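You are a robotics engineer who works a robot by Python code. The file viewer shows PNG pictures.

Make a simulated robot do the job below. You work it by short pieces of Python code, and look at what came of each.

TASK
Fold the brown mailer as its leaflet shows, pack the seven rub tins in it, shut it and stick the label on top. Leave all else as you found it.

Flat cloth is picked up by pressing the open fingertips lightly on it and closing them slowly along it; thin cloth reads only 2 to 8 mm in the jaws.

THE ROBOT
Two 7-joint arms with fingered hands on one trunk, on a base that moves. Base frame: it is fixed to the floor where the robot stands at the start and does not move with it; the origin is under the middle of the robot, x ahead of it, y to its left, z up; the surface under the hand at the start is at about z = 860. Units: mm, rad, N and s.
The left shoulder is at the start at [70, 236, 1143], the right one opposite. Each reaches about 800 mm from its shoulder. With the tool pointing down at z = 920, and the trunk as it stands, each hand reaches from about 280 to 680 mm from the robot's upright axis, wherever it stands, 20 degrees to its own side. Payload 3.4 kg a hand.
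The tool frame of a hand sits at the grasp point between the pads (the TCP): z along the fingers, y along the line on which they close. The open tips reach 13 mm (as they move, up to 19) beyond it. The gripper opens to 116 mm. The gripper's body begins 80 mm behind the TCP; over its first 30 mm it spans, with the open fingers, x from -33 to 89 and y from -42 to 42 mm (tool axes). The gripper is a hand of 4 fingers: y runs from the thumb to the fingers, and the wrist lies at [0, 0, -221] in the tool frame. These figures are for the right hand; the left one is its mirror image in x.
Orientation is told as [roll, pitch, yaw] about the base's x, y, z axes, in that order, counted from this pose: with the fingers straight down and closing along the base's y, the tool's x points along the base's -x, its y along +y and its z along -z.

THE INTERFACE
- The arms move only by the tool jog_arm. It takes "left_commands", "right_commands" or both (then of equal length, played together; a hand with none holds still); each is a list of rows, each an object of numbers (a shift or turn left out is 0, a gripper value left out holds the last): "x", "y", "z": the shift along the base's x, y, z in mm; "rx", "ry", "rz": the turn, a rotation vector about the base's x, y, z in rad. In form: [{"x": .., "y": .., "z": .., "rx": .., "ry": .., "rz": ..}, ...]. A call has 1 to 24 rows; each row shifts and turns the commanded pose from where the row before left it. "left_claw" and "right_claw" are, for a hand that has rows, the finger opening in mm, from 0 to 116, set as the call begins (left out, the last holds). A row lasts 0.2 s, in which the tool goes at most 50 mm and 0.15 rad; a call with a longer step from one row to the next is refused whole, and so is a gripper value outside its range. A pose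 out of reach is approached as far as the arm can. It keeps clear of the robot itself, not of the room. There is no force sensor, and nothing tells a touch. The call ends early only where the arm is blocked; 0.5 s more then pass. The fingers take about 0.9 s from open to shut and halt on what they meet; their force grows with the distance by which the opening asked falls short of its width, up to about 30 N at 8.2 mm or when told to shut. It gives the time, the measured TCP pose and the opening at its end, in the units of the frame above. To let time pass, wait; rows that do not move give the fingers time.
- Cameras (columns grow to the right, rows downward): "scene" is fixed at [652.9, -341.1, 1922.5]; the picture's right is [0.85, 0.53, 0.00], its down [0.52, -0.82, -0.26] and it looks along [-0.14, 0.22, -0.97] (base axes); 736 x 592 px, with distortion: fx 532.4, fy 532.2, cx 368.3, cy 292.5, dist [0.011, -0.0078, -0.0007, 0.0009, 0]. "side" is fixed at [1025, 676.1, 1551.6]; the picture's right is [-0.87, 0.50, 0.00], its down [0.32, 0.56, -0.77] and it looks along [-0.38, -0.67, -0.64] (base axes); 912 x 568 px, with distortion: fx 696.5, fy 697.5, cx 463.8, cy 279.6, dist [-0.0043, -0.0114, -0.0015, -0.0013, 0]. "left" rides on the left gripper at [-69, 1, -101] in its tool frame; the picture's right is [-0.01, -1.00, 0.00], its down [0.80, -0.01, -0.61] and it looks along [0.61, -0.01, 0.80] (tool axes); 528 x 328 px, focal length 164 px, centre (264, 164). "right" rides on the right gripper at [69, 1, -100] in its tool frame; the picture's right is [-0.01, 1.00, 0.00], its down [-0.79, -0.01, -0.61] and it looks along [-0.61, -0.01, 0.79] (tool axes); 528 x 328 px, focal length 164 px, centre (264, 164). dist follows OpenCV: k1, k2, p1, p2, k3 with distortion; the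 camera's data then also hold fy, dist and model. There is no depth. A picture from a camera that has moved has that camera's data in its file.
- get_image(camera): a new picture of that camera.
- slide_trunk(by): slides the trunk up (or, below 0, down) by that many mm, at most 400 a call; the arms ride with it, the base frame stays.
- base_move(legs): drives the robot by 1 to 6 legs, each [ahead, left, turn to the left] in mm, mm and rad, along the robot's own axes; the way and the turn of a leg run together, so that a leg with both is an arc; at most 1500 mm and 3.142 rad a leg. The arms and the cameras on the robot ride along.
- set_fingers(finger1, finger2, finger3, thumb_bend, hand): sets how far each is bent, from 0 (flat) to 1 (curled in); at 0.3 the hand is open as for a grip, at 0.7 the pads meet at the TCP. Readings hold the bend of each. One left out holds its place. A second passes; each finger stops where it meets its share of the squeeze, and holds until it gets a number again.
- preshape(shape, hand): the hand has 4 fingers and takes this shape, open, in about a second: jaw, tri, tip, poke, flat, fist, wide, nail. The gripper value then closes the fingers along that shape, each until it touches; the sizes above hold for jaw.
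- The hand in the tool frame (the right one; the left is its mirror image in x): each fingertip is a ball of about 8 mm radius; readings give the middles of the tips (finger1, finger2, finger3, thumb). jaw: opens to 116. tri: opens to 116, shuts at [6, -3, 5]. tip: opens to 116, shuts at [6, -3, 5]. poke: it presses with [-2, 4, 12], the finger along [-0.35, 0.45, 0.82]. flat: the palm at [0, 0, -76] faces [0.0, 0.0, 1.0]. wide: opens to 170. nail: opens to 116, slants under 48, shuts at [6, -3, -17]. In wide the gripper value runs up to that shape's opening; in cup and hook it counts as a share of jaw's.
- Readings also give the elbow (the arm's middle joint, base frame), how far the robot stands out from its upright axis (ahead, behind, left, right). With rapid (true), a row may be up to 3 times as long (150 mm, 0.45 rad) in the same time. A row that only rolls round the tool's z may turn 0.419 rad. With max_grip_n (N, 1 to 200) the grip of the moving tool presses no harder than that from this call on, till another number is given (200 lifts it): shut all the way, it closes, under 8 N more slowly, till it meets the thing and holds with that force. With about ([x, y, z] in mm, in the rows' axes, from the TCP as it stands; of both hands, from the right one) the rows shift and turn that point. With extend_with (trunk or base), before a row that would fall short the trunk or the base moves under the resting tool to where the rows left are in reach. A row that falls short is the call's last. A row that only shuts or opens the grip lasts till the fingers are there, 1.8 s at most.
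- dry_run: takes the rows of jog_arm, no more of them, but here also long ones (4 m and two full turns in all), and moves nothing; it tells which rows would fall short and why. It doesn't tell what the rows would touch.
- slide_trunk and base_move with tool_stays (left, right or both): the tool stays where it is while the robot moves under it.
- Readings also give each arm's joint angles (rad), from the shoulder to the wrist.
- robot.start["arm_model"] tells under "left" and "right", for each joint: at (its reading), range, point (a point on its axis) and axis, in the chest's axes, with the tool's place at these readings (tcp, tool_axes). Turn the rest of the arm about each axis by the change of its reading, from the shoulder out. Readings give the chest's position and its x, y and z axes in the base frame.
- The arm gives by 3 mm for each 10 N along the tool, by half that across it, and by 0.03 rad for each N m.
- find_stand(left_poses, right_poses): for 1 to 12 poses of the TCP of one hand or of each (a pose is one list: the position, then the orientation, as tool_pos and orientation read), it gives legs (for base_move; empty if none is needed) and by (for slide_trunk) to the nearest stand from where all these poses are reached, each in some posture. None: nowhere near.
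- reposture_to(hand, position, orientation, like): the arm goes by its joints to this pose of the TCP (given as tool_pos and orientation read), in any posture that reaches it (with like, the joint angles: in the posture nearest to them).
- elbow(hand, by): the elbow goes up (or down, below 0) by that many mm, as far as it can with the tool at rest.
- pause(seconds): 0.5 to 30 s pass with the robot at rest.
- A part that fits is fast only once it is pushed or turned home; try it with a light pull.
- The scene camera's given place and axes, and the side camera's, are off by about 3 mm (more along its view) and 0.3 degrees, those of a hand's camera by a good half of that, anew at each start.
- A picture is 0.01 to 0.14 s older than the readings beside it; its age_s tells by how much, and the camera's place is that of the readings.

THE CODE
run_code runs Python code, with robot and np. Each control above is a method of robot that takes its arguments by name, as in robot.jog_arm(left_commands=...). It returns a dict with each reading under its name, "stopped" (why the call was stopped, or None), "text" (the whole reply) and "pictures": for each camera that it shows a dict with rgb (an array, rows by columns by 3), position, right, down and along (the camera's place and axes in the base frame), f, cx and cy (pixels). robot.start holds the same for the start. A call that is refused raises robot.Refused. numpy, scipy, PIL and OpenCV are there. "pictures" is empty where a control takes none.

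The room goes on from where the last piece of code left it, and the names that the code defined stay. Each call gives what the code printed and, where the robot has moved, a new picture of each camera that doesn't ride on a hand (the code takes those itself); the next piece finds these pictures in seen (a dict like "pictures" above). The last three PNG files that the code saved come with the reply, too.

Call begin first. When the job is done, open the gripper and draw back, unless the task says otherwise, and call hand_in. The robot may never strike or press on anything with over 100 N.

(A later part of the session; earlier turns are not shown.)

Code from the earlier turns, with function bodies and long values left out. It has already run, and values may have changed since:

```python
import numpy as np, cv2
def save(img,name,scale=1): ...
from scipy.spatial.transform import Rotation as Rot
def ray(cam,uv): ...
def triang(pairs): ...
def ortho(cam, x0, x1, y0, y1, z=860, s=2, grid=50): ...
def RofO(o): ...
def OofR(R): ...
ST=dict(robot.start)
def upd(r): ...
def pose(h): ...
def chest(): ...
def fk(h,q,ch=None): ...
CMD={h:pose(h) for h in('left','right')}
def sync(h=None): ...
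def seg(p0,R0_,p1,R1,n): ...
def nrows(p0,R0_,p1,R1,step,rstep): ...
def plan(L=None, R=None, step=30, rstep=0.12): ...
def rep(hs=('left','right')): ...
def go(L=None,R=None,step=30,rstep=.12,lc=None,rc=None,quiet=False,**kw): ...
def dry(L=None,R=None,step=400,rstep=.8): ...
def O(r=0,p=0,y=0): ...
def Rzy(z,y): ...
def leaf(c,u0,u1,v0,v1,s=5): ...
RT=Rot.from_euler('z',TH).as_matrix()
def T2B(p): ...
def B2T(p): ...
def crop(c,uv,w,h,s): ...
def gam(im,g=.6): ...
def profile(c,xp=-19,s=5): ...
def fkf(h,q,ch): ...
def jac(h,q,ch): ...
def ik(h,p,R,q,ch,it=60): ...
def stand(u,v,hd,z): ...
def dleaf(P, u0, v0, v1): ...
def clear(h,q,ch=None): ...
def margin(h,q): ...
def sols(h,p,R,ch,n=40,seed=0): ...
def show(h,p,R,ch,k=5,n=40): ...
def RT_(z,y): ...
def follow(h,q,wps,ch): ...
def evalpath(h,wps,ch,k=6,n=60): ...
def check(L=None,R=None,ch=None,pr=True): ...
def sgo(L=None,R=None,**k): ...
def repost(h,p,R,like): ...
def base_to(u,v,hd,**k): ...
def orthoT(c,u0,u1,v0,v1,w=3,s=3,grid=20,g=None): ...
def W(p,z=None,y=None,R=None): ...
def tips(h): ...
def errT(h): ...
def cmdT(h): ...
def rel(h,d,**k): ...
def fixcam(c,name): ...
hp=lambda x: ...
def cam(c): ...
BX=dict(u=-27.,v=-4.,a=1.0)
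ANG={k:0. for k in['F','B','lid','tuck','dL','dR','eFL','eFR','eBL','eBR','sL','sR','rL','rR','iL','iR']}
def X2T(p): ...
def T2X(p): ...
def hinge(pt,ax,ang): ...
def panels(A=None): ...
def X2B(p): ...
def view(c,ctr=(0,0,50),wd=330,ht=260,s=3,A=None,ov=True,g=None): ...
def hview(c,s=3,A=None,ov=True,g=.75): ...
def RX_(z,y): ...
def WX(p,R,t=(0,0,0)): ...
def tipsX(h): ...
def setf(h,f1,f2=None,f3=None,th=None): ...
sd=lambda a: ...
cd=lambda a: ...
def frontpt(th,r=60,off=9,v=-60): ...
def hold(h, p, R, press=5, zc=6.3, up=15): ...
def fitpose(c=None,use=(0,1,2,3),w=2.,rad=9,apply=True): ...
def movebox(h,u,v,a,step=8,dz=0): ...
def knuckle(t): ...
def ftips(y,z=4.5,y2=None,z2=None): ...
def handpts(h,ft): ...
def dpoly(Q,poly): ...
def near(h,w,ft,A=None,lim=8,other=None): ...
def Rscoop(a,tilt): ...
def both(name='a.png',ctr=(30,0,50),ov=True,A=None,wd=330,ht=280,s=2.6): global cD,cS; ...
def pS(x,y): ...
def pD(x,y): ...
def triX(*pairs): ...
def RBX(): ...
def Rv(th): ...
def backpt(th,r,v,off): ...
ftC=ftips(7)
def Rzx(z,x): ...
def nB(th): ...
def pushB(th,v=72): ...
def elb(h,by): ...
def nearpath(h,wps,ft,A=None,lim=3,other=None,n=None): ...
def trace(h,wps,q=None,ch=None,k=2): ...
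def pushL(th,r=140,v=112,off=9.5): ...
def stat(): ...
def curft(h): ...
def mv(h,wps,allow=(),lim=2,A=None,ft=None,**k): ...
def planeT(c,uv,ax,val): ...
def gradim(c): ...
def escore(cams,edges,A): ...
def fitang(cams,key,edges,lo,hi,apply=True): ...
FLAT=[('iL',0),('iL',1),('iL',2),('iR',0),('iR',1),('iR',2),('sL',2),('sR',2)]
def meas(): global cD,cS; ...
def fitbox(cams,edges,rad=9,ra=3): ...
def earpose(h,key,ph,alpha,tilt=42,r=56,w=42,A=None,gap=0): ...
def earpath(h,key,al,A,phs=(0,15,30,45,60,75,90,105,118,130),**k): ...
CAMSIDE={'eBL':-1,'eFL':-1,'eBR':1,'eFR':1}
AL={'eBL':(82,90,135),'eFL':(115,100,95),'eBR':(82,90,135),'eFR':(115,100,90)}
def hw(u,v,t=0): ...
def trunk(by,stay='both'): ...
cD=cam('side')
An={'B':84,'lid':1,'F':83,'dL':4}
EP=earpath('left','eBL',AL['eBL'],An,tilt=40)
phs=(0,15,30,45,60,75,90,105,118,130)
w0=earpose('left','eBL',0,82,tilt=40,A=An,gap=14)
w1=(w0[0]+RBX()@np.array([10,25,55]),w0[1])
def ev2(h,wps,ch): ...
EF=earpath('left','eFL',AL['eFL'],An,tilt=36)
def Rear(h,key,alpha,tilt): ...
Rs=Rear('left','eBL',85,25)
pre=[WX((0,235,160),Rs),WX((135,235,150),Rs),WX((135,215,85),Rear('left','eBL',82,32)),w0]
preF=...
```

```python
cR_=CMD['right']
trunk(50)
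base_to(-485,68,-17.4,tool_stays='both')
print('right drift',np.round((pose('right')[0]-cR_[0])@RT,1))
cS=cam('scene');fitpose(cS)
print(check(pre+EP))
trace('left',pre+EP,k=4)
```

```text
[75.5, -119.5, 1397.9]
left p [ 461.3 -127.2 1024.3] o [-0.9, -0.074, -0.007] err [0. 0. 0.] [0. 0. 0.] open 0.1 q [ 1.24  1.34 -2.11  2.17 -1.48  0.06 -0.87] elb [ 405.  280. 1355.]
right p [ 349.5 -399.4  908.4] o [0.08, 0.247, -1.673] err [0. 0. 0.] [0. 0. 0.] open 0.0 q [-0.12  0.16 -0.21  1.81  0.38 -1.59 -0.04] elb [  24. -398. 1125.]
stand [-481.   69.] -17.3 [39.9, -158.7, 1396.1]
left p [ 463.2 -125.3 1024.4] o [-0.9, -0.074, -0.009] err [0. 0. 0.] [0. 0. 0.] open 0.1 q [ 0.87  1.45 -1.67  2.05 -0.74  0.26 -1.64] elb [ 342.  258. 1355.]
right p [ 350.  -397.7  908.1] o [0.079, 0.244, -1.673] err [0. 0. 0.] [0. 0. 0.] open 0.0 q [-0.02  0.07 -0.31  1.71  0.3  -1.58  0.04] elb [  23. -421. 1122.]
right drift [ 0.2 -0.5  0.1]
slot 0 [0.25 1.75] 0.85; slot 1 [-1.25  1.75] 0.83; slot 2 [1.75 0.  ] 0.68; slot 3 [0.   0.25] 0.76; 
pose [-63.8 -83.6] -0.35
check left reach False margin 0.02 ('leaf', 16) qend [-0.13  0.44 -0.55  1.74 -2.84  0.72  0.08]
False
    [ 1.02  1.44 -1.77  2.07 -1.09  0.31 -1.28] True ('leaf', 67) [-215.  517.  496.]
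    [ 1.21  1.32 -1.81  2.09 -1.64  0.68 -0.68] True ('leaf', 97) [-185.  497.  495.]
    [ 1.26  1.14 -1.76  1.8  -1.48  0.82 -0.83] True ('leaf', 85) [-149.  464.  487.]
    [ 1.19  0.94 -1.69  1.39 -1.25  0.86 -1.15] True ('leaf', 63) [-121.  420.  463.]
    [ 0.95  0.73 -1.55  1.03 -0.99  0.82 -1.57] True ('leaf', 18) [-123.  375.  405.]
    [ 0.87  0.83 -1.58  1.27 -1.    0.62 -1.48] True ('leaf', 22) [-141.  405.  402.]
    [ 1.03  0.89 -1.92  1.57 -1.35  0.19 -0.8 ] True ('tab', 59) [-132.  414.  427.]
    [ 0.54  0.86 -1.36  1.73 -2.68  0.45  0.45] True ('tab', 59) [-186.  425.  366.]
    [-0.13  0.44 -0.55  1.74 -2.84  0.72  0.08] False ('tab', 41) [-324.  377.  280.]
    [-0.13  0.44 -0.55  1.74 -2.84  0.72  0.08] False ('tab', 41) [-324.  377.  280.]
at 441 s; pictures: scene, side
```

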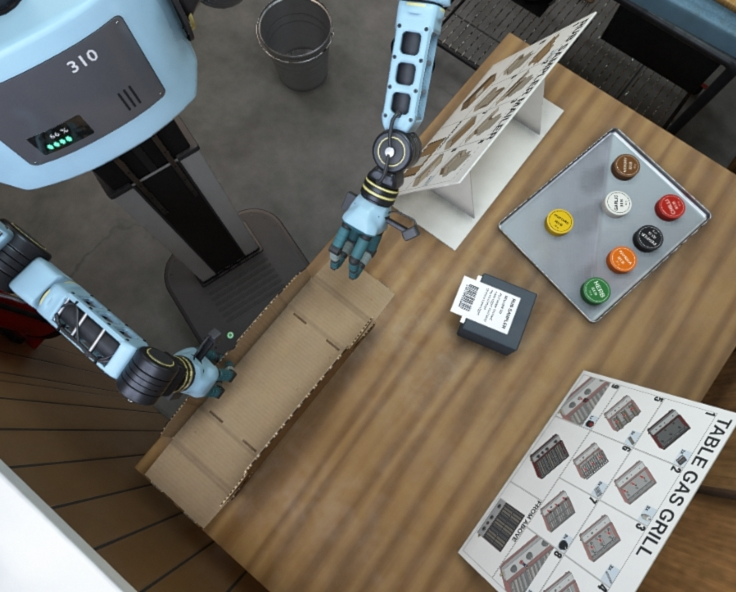

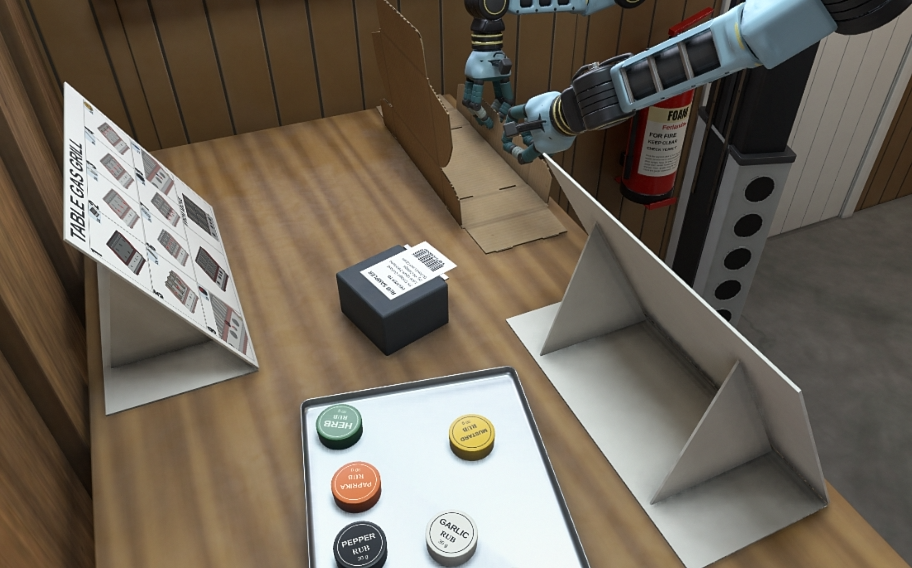

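```python
def tryear(h,key,al,tilt,pre,A=An,pr=False,phs=(0,15,30,45,60,75,90,105,118,130),**k):
    EP=[earpose(h,key,p,np.interp(p,[0,60,130],al),tilt=np.interp(p,[0,60,130],tilt),A=A,**k) for p in phs]
    o='left' if h=='right' else 'right'
    bad=[(p,s) for p,w in zip(phs,EP) for s in near(h,w,ftC,{**A,key:p},lim=5,other=(CMD[o],curft(o))) if not s.startswith(key)]
    ch=chest();res=follow(h,np.array(ST[h+'_joint angles']),pre+EP,ch)
    print(al,tilt,all(x[1] for x in res),round(min(margin(h,x[0]) for x in res),2),min((clear(h,x[0],ch) for x in res),key=lambda t:t[1]),'minq6 %.2f'%min(abs(x[0][5]) for x in res),np.round(res[-1][0],2),bad)
    return EP
for al,tl in [((82,82,85),(36,40,30)),((80,75,75),(36,40,30)),((80,70,70),(36,40,25)),((85,90,100),(34,40,20)),((85,85,100),(32,38,15))]:
    w0=earpose('left','eBL',0,al[0],tilt=tl[0],A=An,gap=14)
    pre=[WX((0,235,160),Rs),WX((135,235,150),Rs),WX((135,215,85),Rear('left','eBL',al[0],30)),w0]
    tryear('left','eBL',al,tl,pre)
```

```text
(82, 82, 85) (36, 40, 30) True 0.42 ('leaf', 21) minq6 0.31 [ 1.14  0.68 -1.97  1.56 -1.68  0.44 -0.5 ] [(60, 'dL-prox2 4'), (105, 'dL-cam -11'), (118, 'dL-cam -13'), (130, 'dL-cam -16')]
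(80, 75, 75) (36, 40, 30) True 0.42 ('leaf', 22) minq6 0.31 [ 1.08  0.67 -1.87  1.48 -1.48  0.56 -0.9 ] [(45, 'dL-prox2 3'), (60, 'dL-body 3'), (60, 'dL-prox2 3'), (90, 'dL-cam -2'), (105, 'dL-cam -15'), (118, 'dL-cam -15'), (130, 'lid-cam 2'), (130, 'dL-cam -11')]
(80, 70, 70) (36, 40, 25) True 0.42 ('leaf', 22) minq6 0.31 [ 1.12  0.62 -1.89  1.47 -1.54  0.66 -0.88] [(45, 'dL-prox2 2'), (60, 'dL-body 0'), (60, 'dL-prox2 4'), (90, 'dL-cam -9'), (105, 'dL-cam -15'), (118, 'lid-cam 5'), (118, 'dL-cam -16'), (130, 'lid-cam -11'), (130, 'dL-cam -13')]
(85, 90, 100) (34, 40, 20) True 0.42 ('leaf', 25) minq6 0.31 [ 1.21  0.59 -2.03  1.64 -2.09  0.62  0.23] [(105, 'dL-cam -8'), (118, 'dL-cam 2'), (130, 'dL-cam 0')]
(85, 85, 100) (32, 38, 15) True 0.42 ('leaf', 29) minq6 0.31 [ 1.17  0.57 -1.96  1.62 -2.06  0.76  0.19] [(60, 'dL-prox2 4'), (90, 'dL-cam 3'), (105, 'dL-cam -11'), (118, 'dL-cam 3'), (130, 'dL-cam 1')]
at 441 s; pictures: none, as the robot has not moved
```

```python
for al,tl in [((85,98,120),(34,40,15)),((85,100,125),(34,38,10)),((85,105,130),(34,36,5)),((85,105,130),(34,36,15))]:
    w0=earpose('left','eBL',0,al[0],tilt=tl[0],A=An,gap=14)
    pre=[WX((0,235,160),Rs),WX((135,235,150),Rs),WX((135,215,85),Rear('left','eBL',al[0],30)),w0]
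    tryear('left','eBL',al,tl,pre)
    tryear('left','eBL',al,tl,pre,A={**An,'B':92})
```

```text
(85, 98, 120) (34, 40, 15) True 0.42 ('leaf', 26) minq6 0.21 [ 1.06  0.59 -1.83  1.65 -2.25  0.88  0.58] [(105, 'dL-cam 4'), (118, 'dL-cam -2')]
(85, 98, 120) (34, 40, 15) True 0.42 ('leaf', 28) minq6 0.21 [ 1.05  0.61 -1.83  1.67 -2.27  0.88  0.59] [(60, 'dL-prox2 4'), (75, 'dL-prox2 -2'), (75, 'dL-body -0'), (90, 'dL-prox2 0'), (90, 'dL-body 1'), (90, 'dL-dist2 4'), (105, 'dL-cam 4'), (118, 'dL-cam -11'), (130, 'dL-cam -9')]
(85, 100, 125) (34, 38, 10) True 0.42 ('leaf', 27) minq6 0.22 [ 1.08  0.55 -1.83  1.6  -2.17  0.96  0.62] [(118, 'dL-cam -4')]
(85, 100, 125) (34, 38, 10) True 0.42 ('leaf', 28) minq6 0.22 [ 1.07  0.57 -1.82  1.62 -2.18  0.97  0.62] [(60, 'dL-prox2 4'), (75, 'dL-body -2'), (75, 'dL-prox2 -2'), (90, 'dL-prox2 -1'), (90, 'dL-body -0'), (90, 'dL-dist2 4'), (118, 'dL-cam -10'), (130, 'dL-cam -13')]
(85, 105, 130) (34, 36, 5) True 0.42 ('leaf', 28) minq6 0.20 [ 1.05  0.52 -1.76  1.53 -2.1   1.07  0.62] [(118, 'dL-cam -2'), (130, 'dL-cam 1')]
(85, 105, 130) (34, 36, 5) True 0.42 ('leaf', 28) minq6 0.21 [ 1.04  0.54 -1.74  1.56 -2.12  1.08  0.62] [(75, 'dL-body -2'), (75, 'dL-prox2 -2'), (90, 'dL-prox2 -2'), (90, 'dL-body -0'), (105, 'dL-prox2 2'), (105, 'dL-body 4'), (118, 'dL-cam -8'), (130, 'dL-cam -17')]
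(85, 105, 130) (34, 36, 15) True 0.42 ('leaf', 28) minq6 0.20 [ 0.96  0.61 -1.69  1.64 -2.33  0.96  0.7 ] []
(85, 105, 130) (34, 36, 15) True 0.42 ('leaf', 28) minq6 0.21 [ 0.94  0.62 -1.68  1.65 -2.34  0.97  0.7 ] [(75, 'dL-prox2 -0'), (75, 'dL-body 1'), (90, 'dL-prox2 -1'), (90, 'dL-body 3'), (105, 'dL-prox2 3'), (118, 'dL-cam -1'), (130, 'dL-cam -11')]
at 441 s; pictures: none, as the robot has not moved
```

```python
al,tl=(85,104,136),(34,40,18)
w0=earpose('left','eBL',0,al[0],tilt=tl[0],A=An,gap=14)
pre=[WX((0,235,160),Rs),WX((135,235,150),Rs),WX((135,215,85),Rear('left','eBL',al[0],30)),w0]
EP=tryear('left','eBL',al,tl,pre,A={**An,'B':86})
mv('left',pre[:2]);print(clear('left',np.array(ST['left_joint angles'])))
print(check(pre[2:]+EP))
mv('left',pre[2:],step=20);print(clear('left',np.array(ST['left_joint angles'])))
print(check(EP))
sgo(L=EP[:5],step=8);print(clear('left',np.array(ST['left_joint angles'])))
both('a.png',(40,110,50),A={'eBL':60,'B':86},wd=240,ht=200,s=3.5)
```

```text
(85, 104, 136) (34, 40, 18) True 0.35 ('leaf', 28) minq6 0.14 [ 0.8   0.63 -1.53  1.67 -2.48  1.01  0.77] []
left p [ 598.1 -139.  1010.3] o [-0.438, 0.001, -0.208] err [-0.5 -1.8  0.3] [-0.001  0.001 -0.005] open 0.1 q [ 1.24  0.99 -1.69  1.48 -1.32  0.9  -1.05] elb [ 429.  160. 1336.]
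('leaf', 79)
check left reach True margin 0.35 ('leaf', 28) qend [ 0.81  0.64 -1.53  1.67 -2.48  1.    0.77]
True
left p [ 589.1 -188.9  905.5] o [-0.596, 0.001, -0.203] err [ 0.5 -1.4 -0.2] [-0.002  0.001 -0.005] open 0.1 q [ 0.94  0.72 -1.57  1.08 -1.1   0.74 -1.41] elb [ 425.  101. 1264.]
('leaf', 27)
check left reach True margin 0.35 ('leaf', 28) qend [ 0.81  0.64 -1.53  1.67 -2.48  1.    0.77]
True
left p [ 516.6 -189.   906.9] o [-0.699, -0.002, 0.134] err [ 1.7 -0.7  1.5] [-0.001 -0.002  0.001] open 0.1 q [ 1.01  0.93 -1.9   1.6  -1.53  0.16 -0.6 ] elb [ 415.  156. 1289.]
('leaf', 54)
at 448 s; pictures: scene, side, a.png
```

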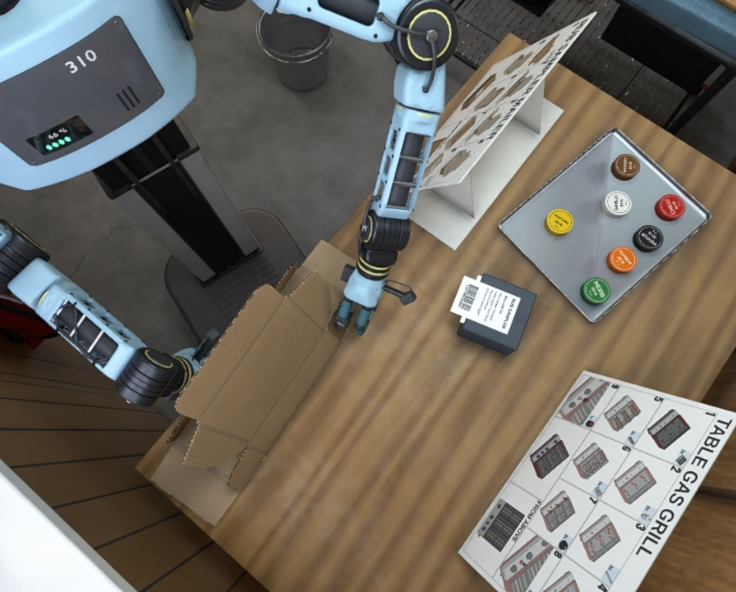

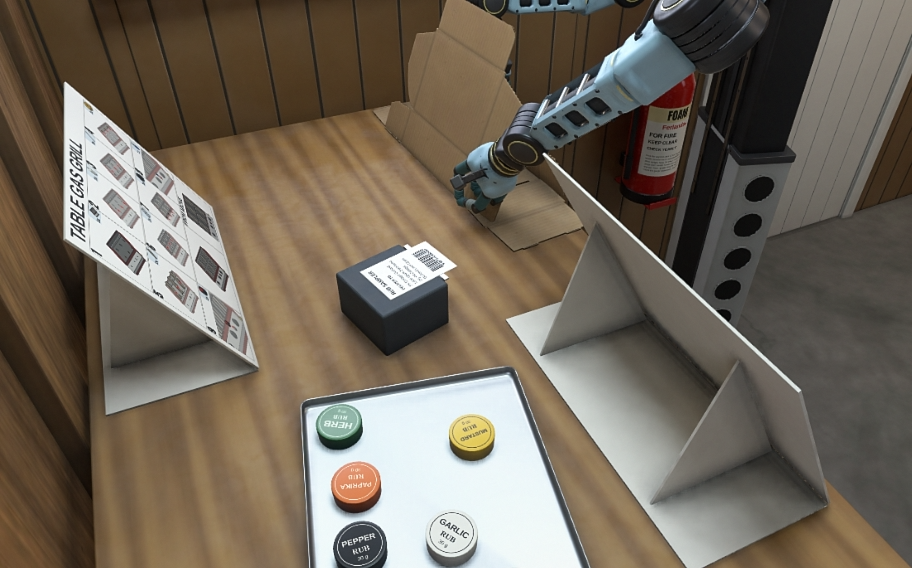

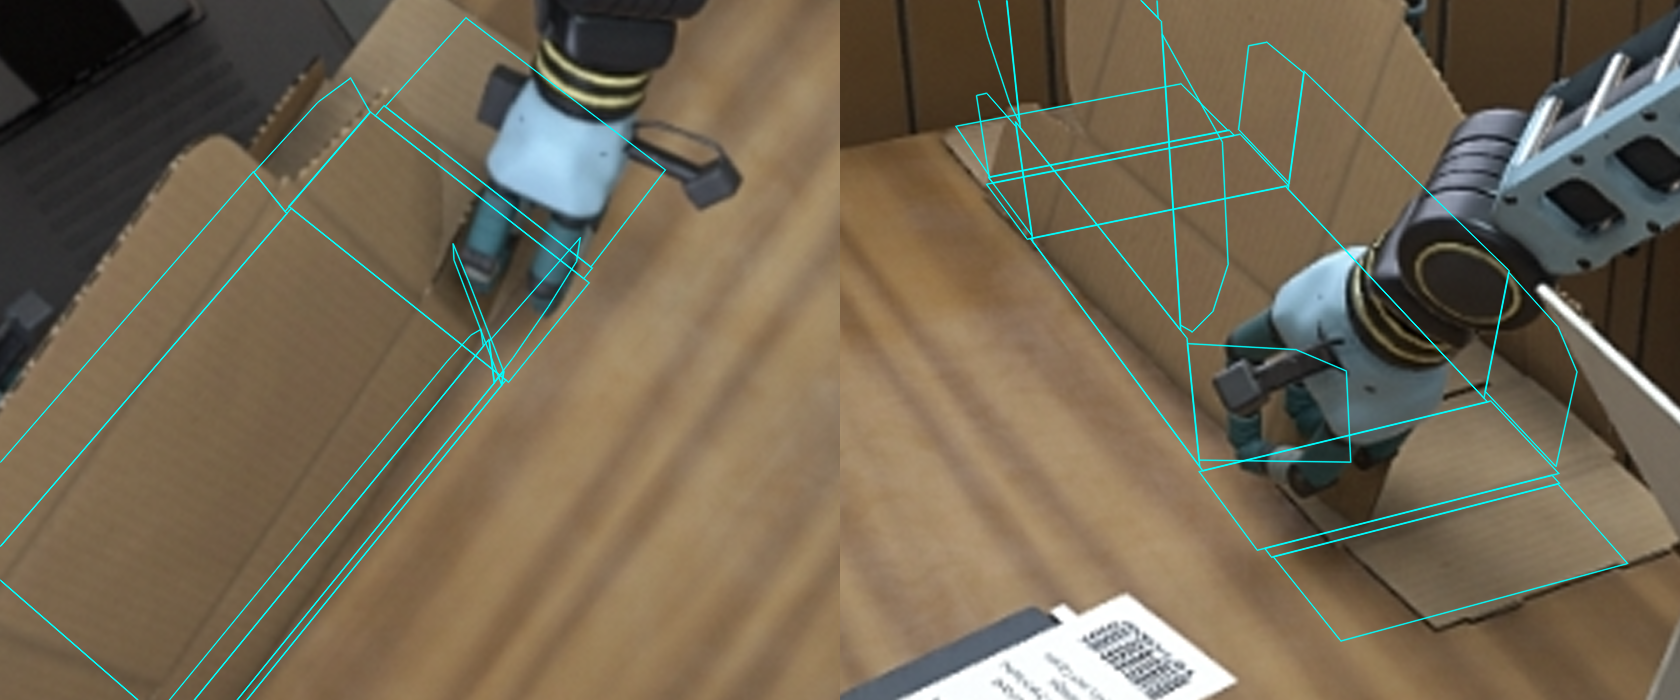

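```python
BX0=dict(BX)
cL=cam('left');cR=cam('right')
save(np.vstack([hview(cL,2.2,ov=False),hview(cR,2.2,ov=False)]),'b.png')
BX.update(u=-72,a=4.5)
fitbox([cS,cD],FLAT,rad=12,ra=4)
print(fitang([cS,cD],'B',[('eBR',2),('eBR',3),('eBR',1)],80,130),fitang([cS,cD],'lid',[('tuck',i) for i in range(7)]+[('dR',4),('dR',3)],-15,15))
both('a.png',(0,40,50),A={'eBL':20},wd=300,ht=260,s=2.8)
print(np.round(tipsX('left'),1))
```

```text
box {'u': -76.5, 'v': -79.1, 'a': 5.2}
(112.0, 2.14) (0.0, 3.06)
[[107.  166.5  38.7]
 [ 69.1 159.1  42.8]
 [ 70.3 153.1  47.7]
 [106.9 161.3  46. ]]
at 448 s; pictures: b.png, a.png
```

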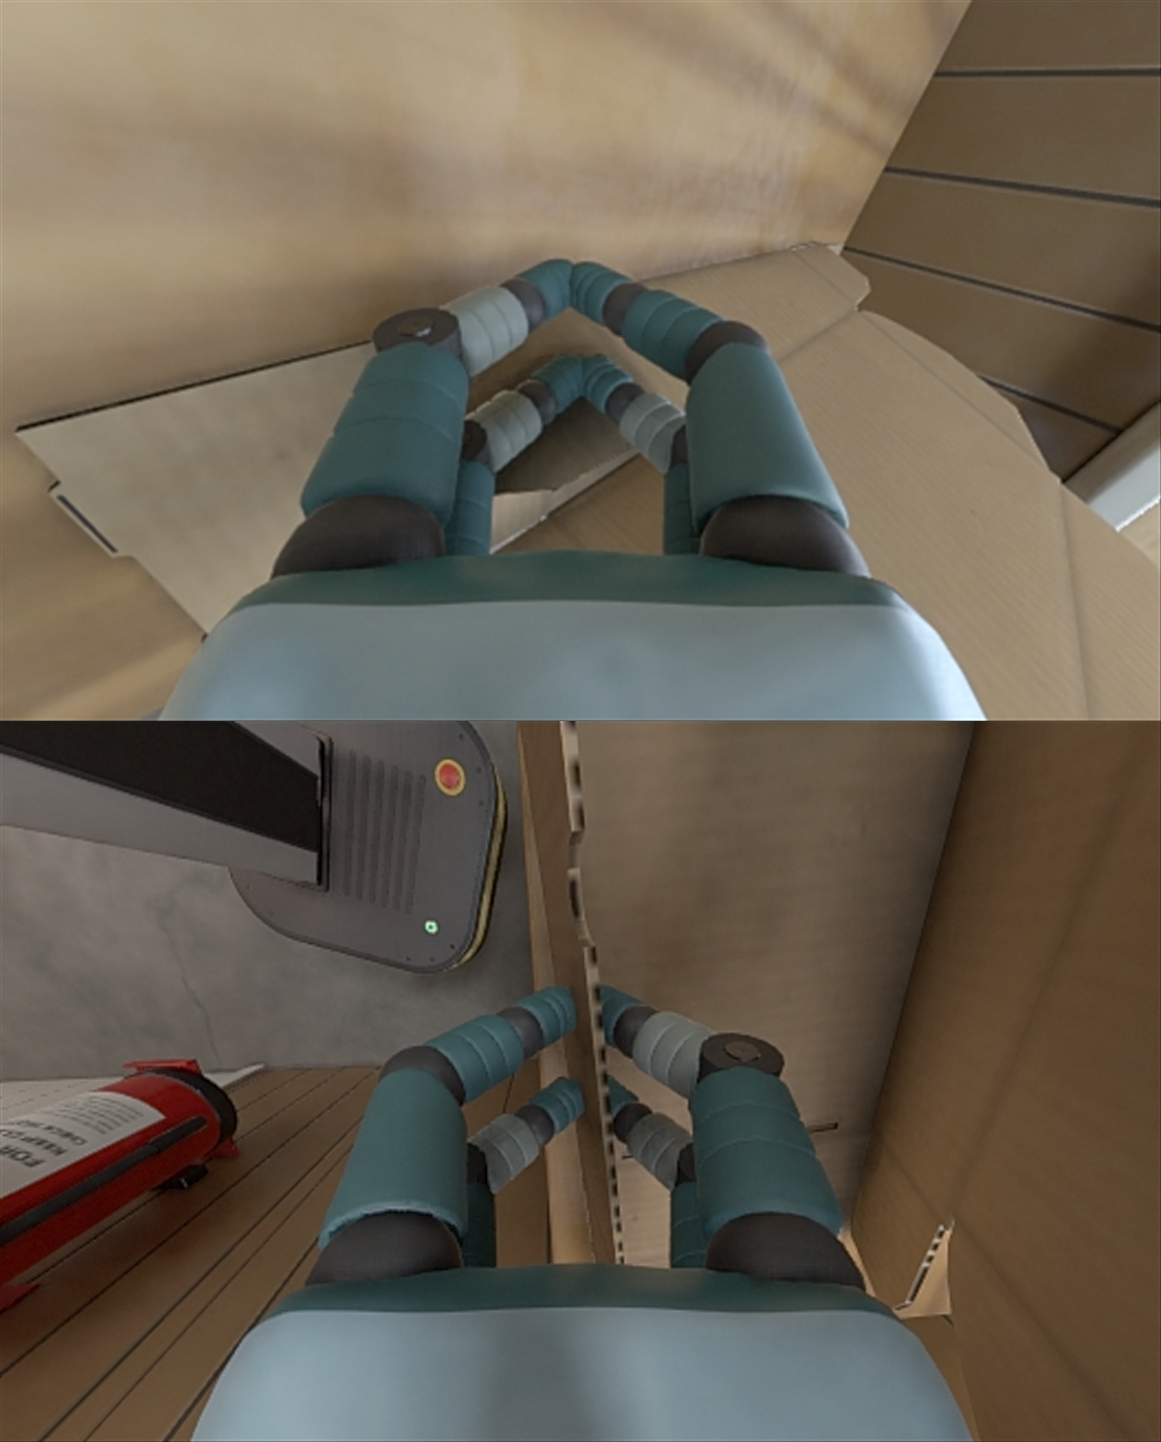

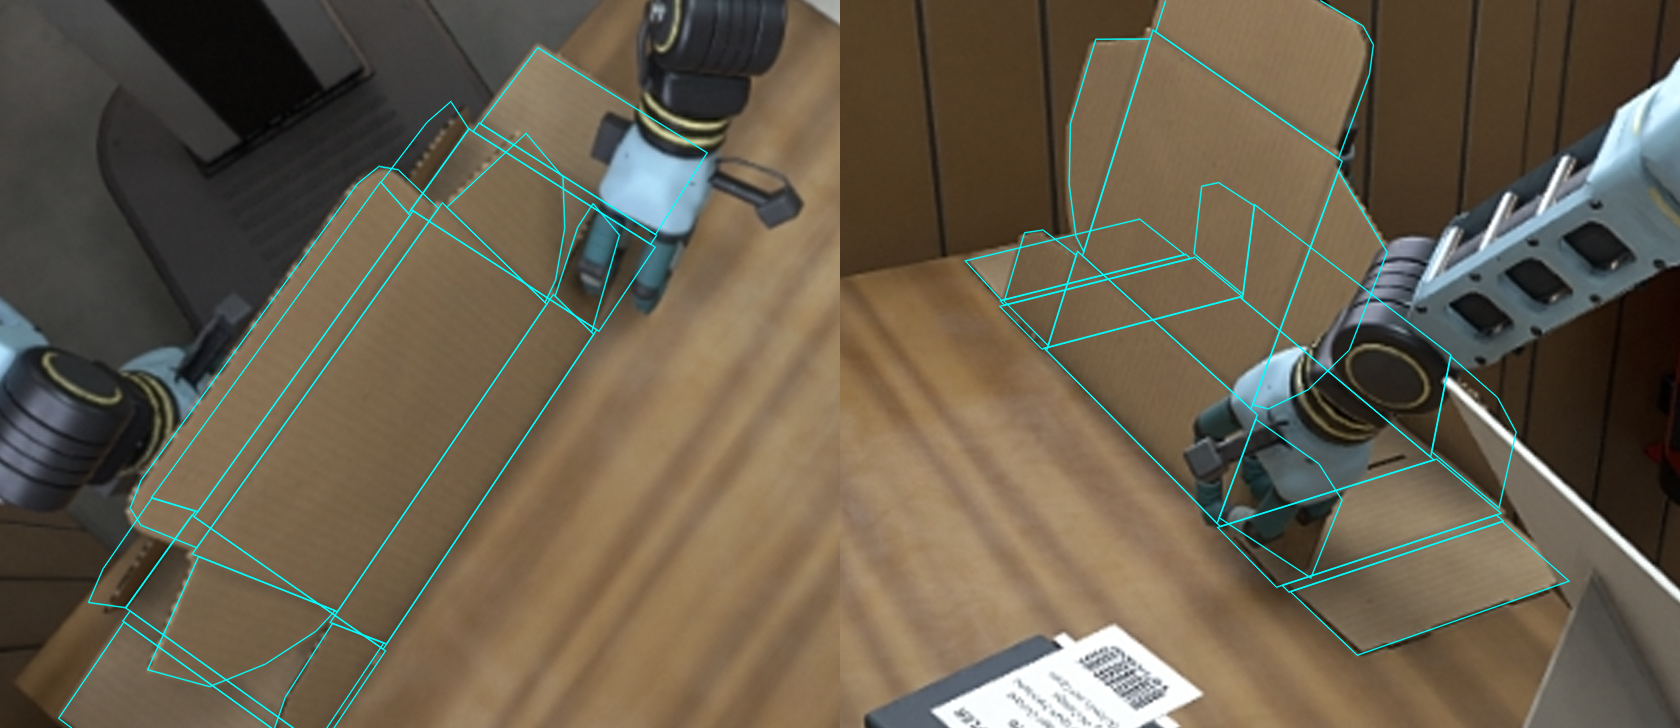

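```python
BX.update(BX0)
sgo(L=EP[3::-1]+[w0,pre[2],pre[1]],step=15)
cS=cam('scene');cD=cam('side');ANG.update(B=100,lid=0,eBL=0)
BX.update(u=-68,a=2);fitbox([cS,cD],FLAT,rad=10,ra=3)
print(fitang([cS,cD],'B',[('eBR',2),('eBR',3),('eBR',1)],80,115),fitang([cS,cD],'lid',[('tuck',i) for i in range(7)]+[('dR',4),('dR',3)],-15,15),fitang([cS,cD],'F',[('F',1),('eFR',3),('eFL',3),('eFR',2)],75,105))
both('a.png',(0,40,50),wd=300,ht=260,s=2.8)
```

```text
left p [ 597.  -138.6 1011.6] o [-0.434, 0.0, -0.207] err [-1.6 -1.4  1.6] [ 0.002 -0.    -0.004] open 0.1 q [ 1.24  0.99 -1.7   1.48 -1.32  0.9  -1.04] elb [ 431.  161. 1339.]
box {'u': -72.8, 'v': -78.2, 'a': 3.7}
(95.5, 1.56) (3.5, 3.15) (89.5, 2.05)
at 452 s; pictures: scene, side, a.png
```

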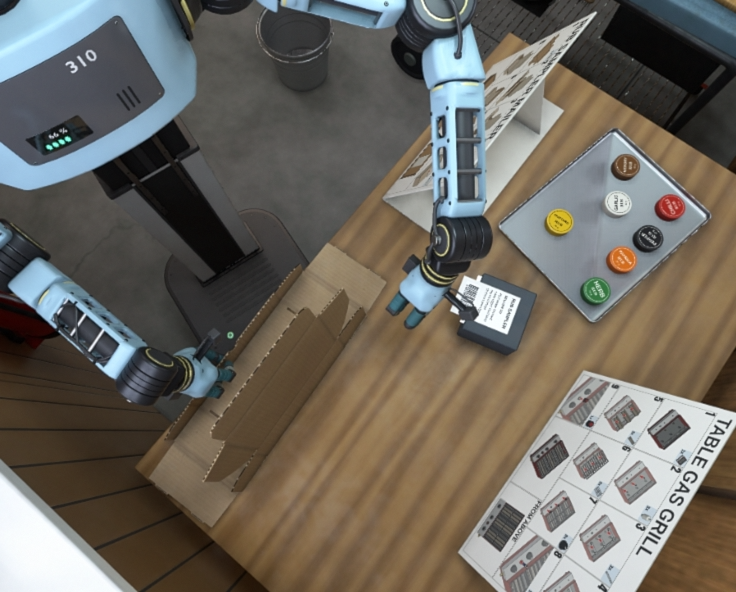

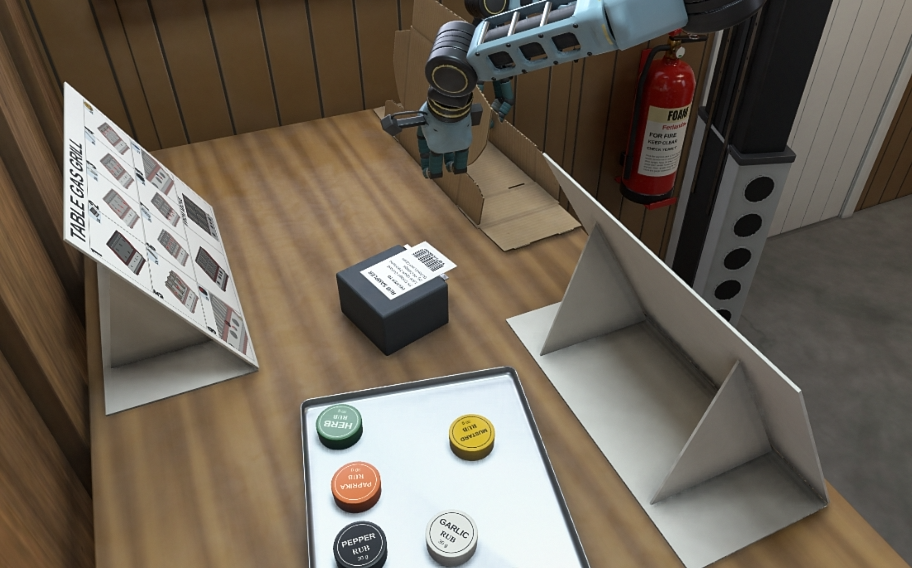

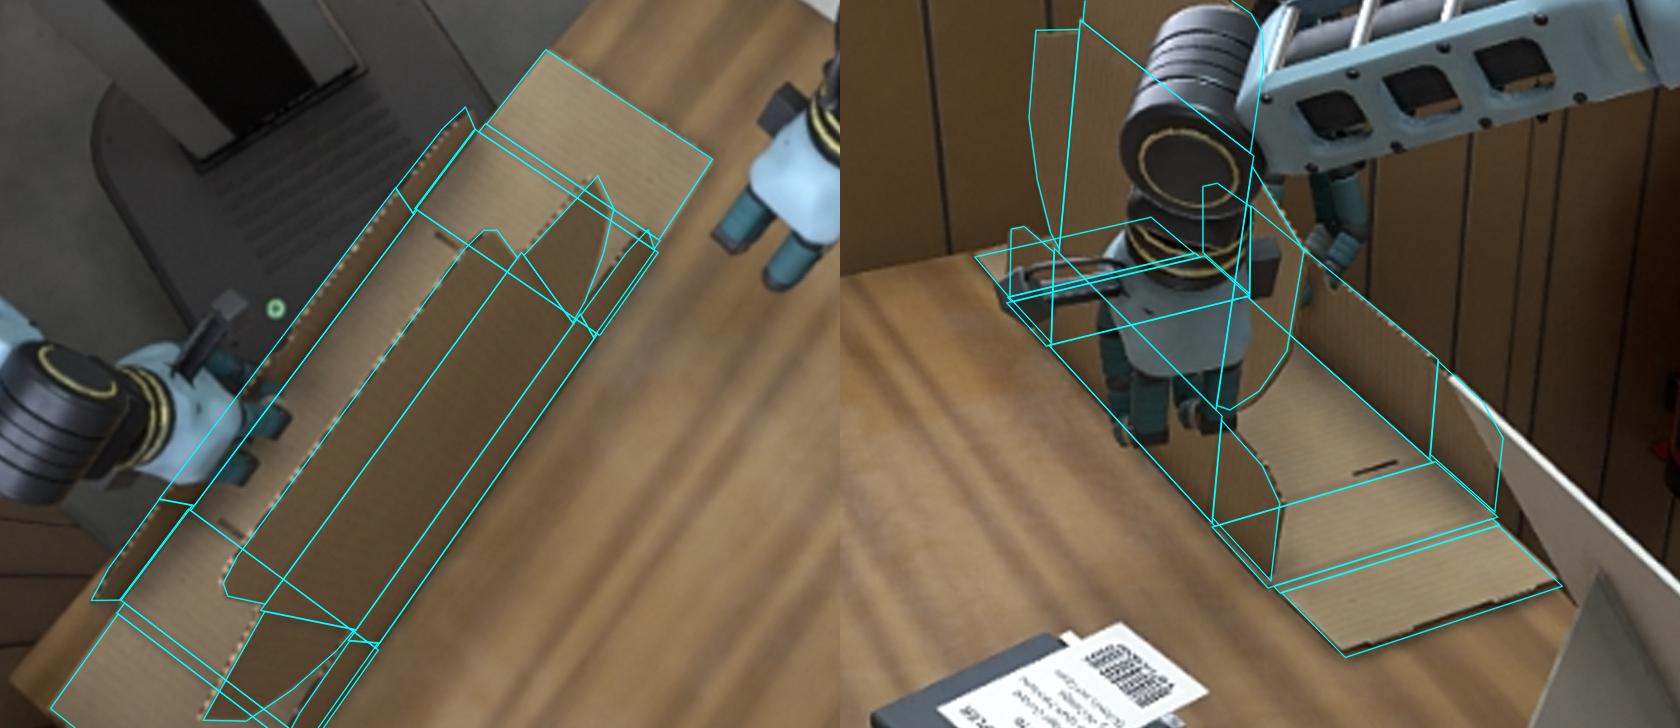

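```python
go(R=[(None,None)],rc=0,max_grip_n=200,quiet=True);upd(robot.pause(seconds=.8))
print(np.round(tipsX('right'),1))
p,R=CMD['right']
go(R=[(p+RT@np.array([5,-5,0]),Rot.from_euler('z',-2,degrees=True).as_matrix()@R)],step=4,rstep=.02)
cS=cam('scene');cD=cam('side');BX.update(u=-66,v=-84,a=0);fitbox([cS,cD],FLAT,rad=8,ra=4)
print(fitang([cS,cD],'F',[('F',1),('eFR',3),('eFL',3),('eFR',2)],75,105))
rel('right',(0,0,-4),step=2)
print(np.round(tipsX('right'),1))
both('a.png',(0,40,50),wd=300,ht=260,s=2.8)
```

```text
[[-71.2 -33.4  50.9]
 [-73.3 -70.3  41.5]
 [-84.6 -69.5  42. ]
 [-83.4 -32.7  51.3]]
right p [ 355.  -403.7  908.3] o [0.078, 0.245, -1.703] err [ 0.6 -0.5  0.2] [0.001 0.001 0.005] open 0.8 q [-0.02  0.06 -0.3   1.7   0.3  -1.57  0.05] elb [  23. -422. 1124.]
box {'u': -64.3, 'v': -87.5, 'a': 0.8}
(89.0, 1.86)
right p [ 354.2 -403.5  905.3] o [0.081, 0.246, -1.706] err [-0.2 -0.3  1.2] [ 0.002 -0.002  0.001] open 0.8 q [-0.01  0.06 -0.3   1.69  0.3  -1.56  0.05] elb [  25. -423. 1124.]
[[-72.6 -32.4  46.4]
 [-74.1 -69.4  37. ]
 [-85.4 -68.8  37.5]
 [-84.8 -32.   46.8]]
at 455 s; pictures: scene, side, a.png
```

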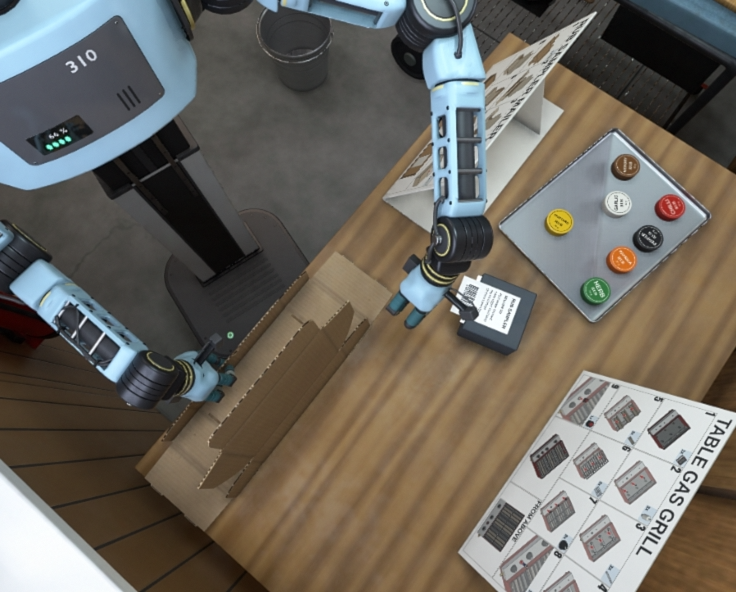

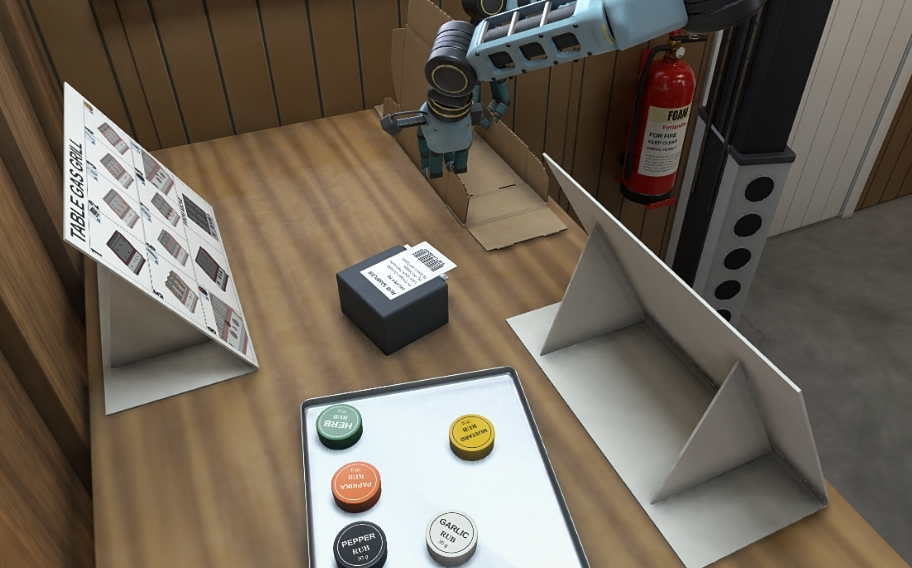

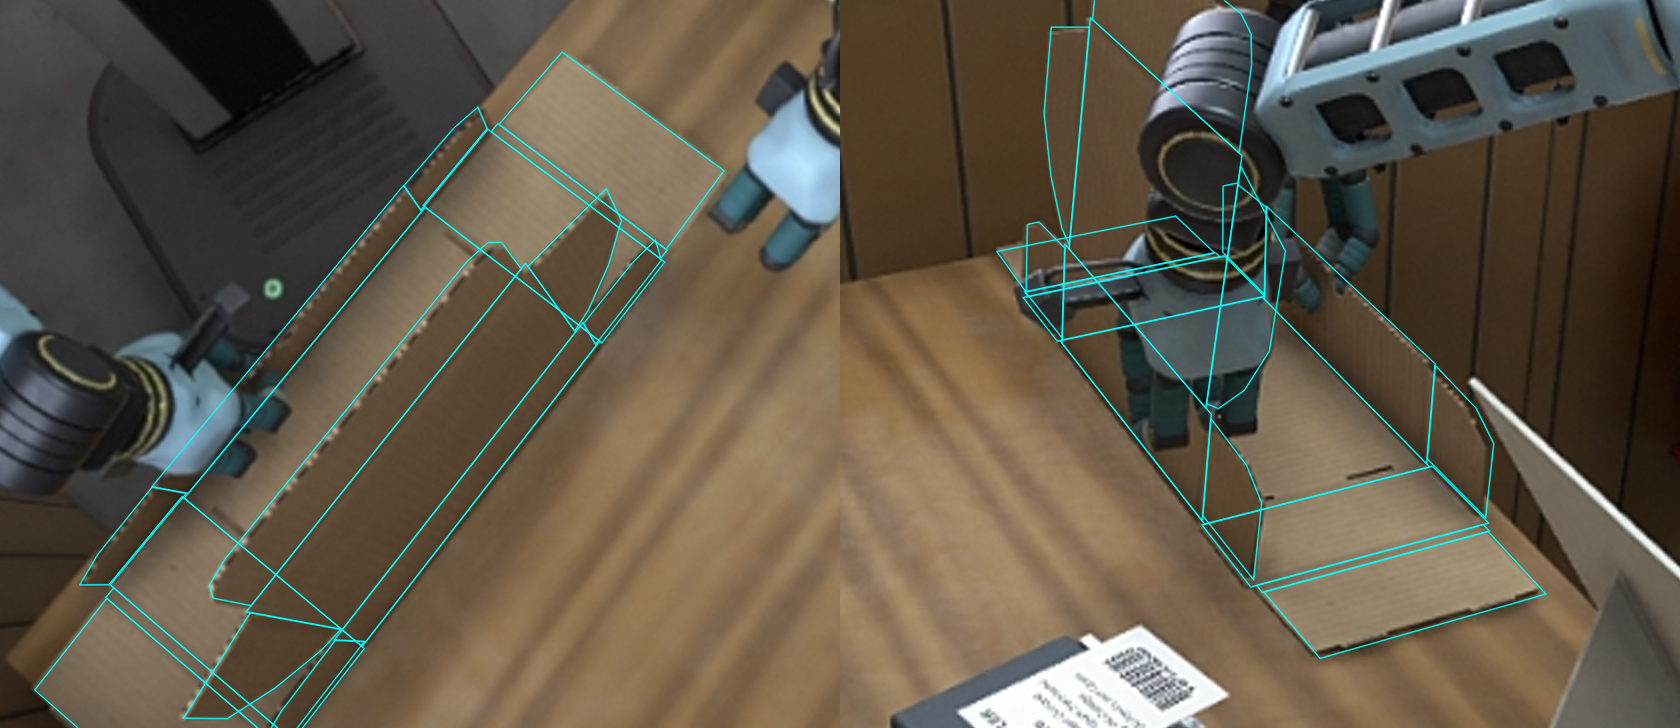

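```python
rel('right',(-3,0,-3),step=2)
Rp2=RBX()@Rzx((.12,-.62,-.78),(-1,0,0))
wps=[WX((100,240,155),Rs),WX((0,240,165),Rp2),WX((5,165,160),Rp2)]
for b in (96,85,72):
    A={'B':b,'lid':0,'dL':0}
    for uu in np.arange(5,160,1.):
        n=near('left',WX((uu,165,160-(uu-5)/11.5),Rp2),ftC,A,lim=0)
        if n: print(b,uu,n);break
mv('left',wps)
sgo(L=[WX((98,165,152),Rp2)],step=12)
print(clear('left',np.array(ST['left_joint angles'])))
sgo(L=[WX((15,165,160),Rp2),WX((15,240,160),Rp2)],step=15)
cS=cam('scene');cD=cam('side');ANG.update(B=82,lid=2);fitpose(cS)
print(fitang([cS,cD],'B',[('eBR',2),('eBR',3),('eBR',1),('eBL',2),('eBL',3)],72,100),fitang([cS,cD],'lid',[('tuck',i) for i in range(7)]+[('dR',4),('dR',3)],-15,15),fitang([cS,cD],'F',[('F',1),('eFR',3),('eFL',3),('eFR',2)],75,105))
both('a.png',(0,40,50),wd=300,ht=260,s=2.8)
```

```text
right p [ 353.8 -402.7  903.8] o [0.088, 0.247, -1.706] err [2.3 0.2 2.7] [ 0.002 -0.009 -0.   ] open 1.2 q [-0.02  0.07 -0.3   1.69  0.3  -1.56  0.05] elb [  20. -423. 1124.]
96 34.0 ['dL-prox2 -1']
85 66.0 ['dL-tip1 -1']
72 100.0 ['dL-tip1 -1']
left p [ 454.7 -195.7 1020.8] o [-0.672, -0.089, -0.019] err [-2.7  0.   0.8] [ 0.003  0.005 -0.003] open 0.1 q [ 1.11  1.19 -1.79  2.13 -2.12  0.46 -0.12] elb [ 394.  205. 1336.]
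left p [ 550.2 -205.5 1010.5] o [-0.672, -0.09, -0.02] err [ 0.1 -1.3 -1.5] [ 0.003  0.004 -0.004] open 0.1 q [ 1.21  1.04 -1.79  1.76 -1.52  0.46 -0.67] elb [ 420.  174. 1333.]
('leaf', 80)
left p [ 473.8 -123.3 1019.7] o [-0.675, -0.093, -0.017] err [-0.4 -1.4 -0.3] [ 0.     0.001 -0.001] open 0.1 q [ 1.16  1.41 -1.86  2.12 -1.68  0.39 -0.65] elb [ 357.  249. 1360.]
slot 0 [3.5 1. ] 0.72; slot 1 [2.75 0.25] 0.92; slot 2 [ 1.  -0.5] 0.46; slot 3 [ 0.  -1.5] 0.79; 
pose [-62.8 -87.4] 0.04
(84.0, 2.19) (-2.0, 3.88) (85.5, 1.51)
at 464 s; pictures: scene, side, a.png
```

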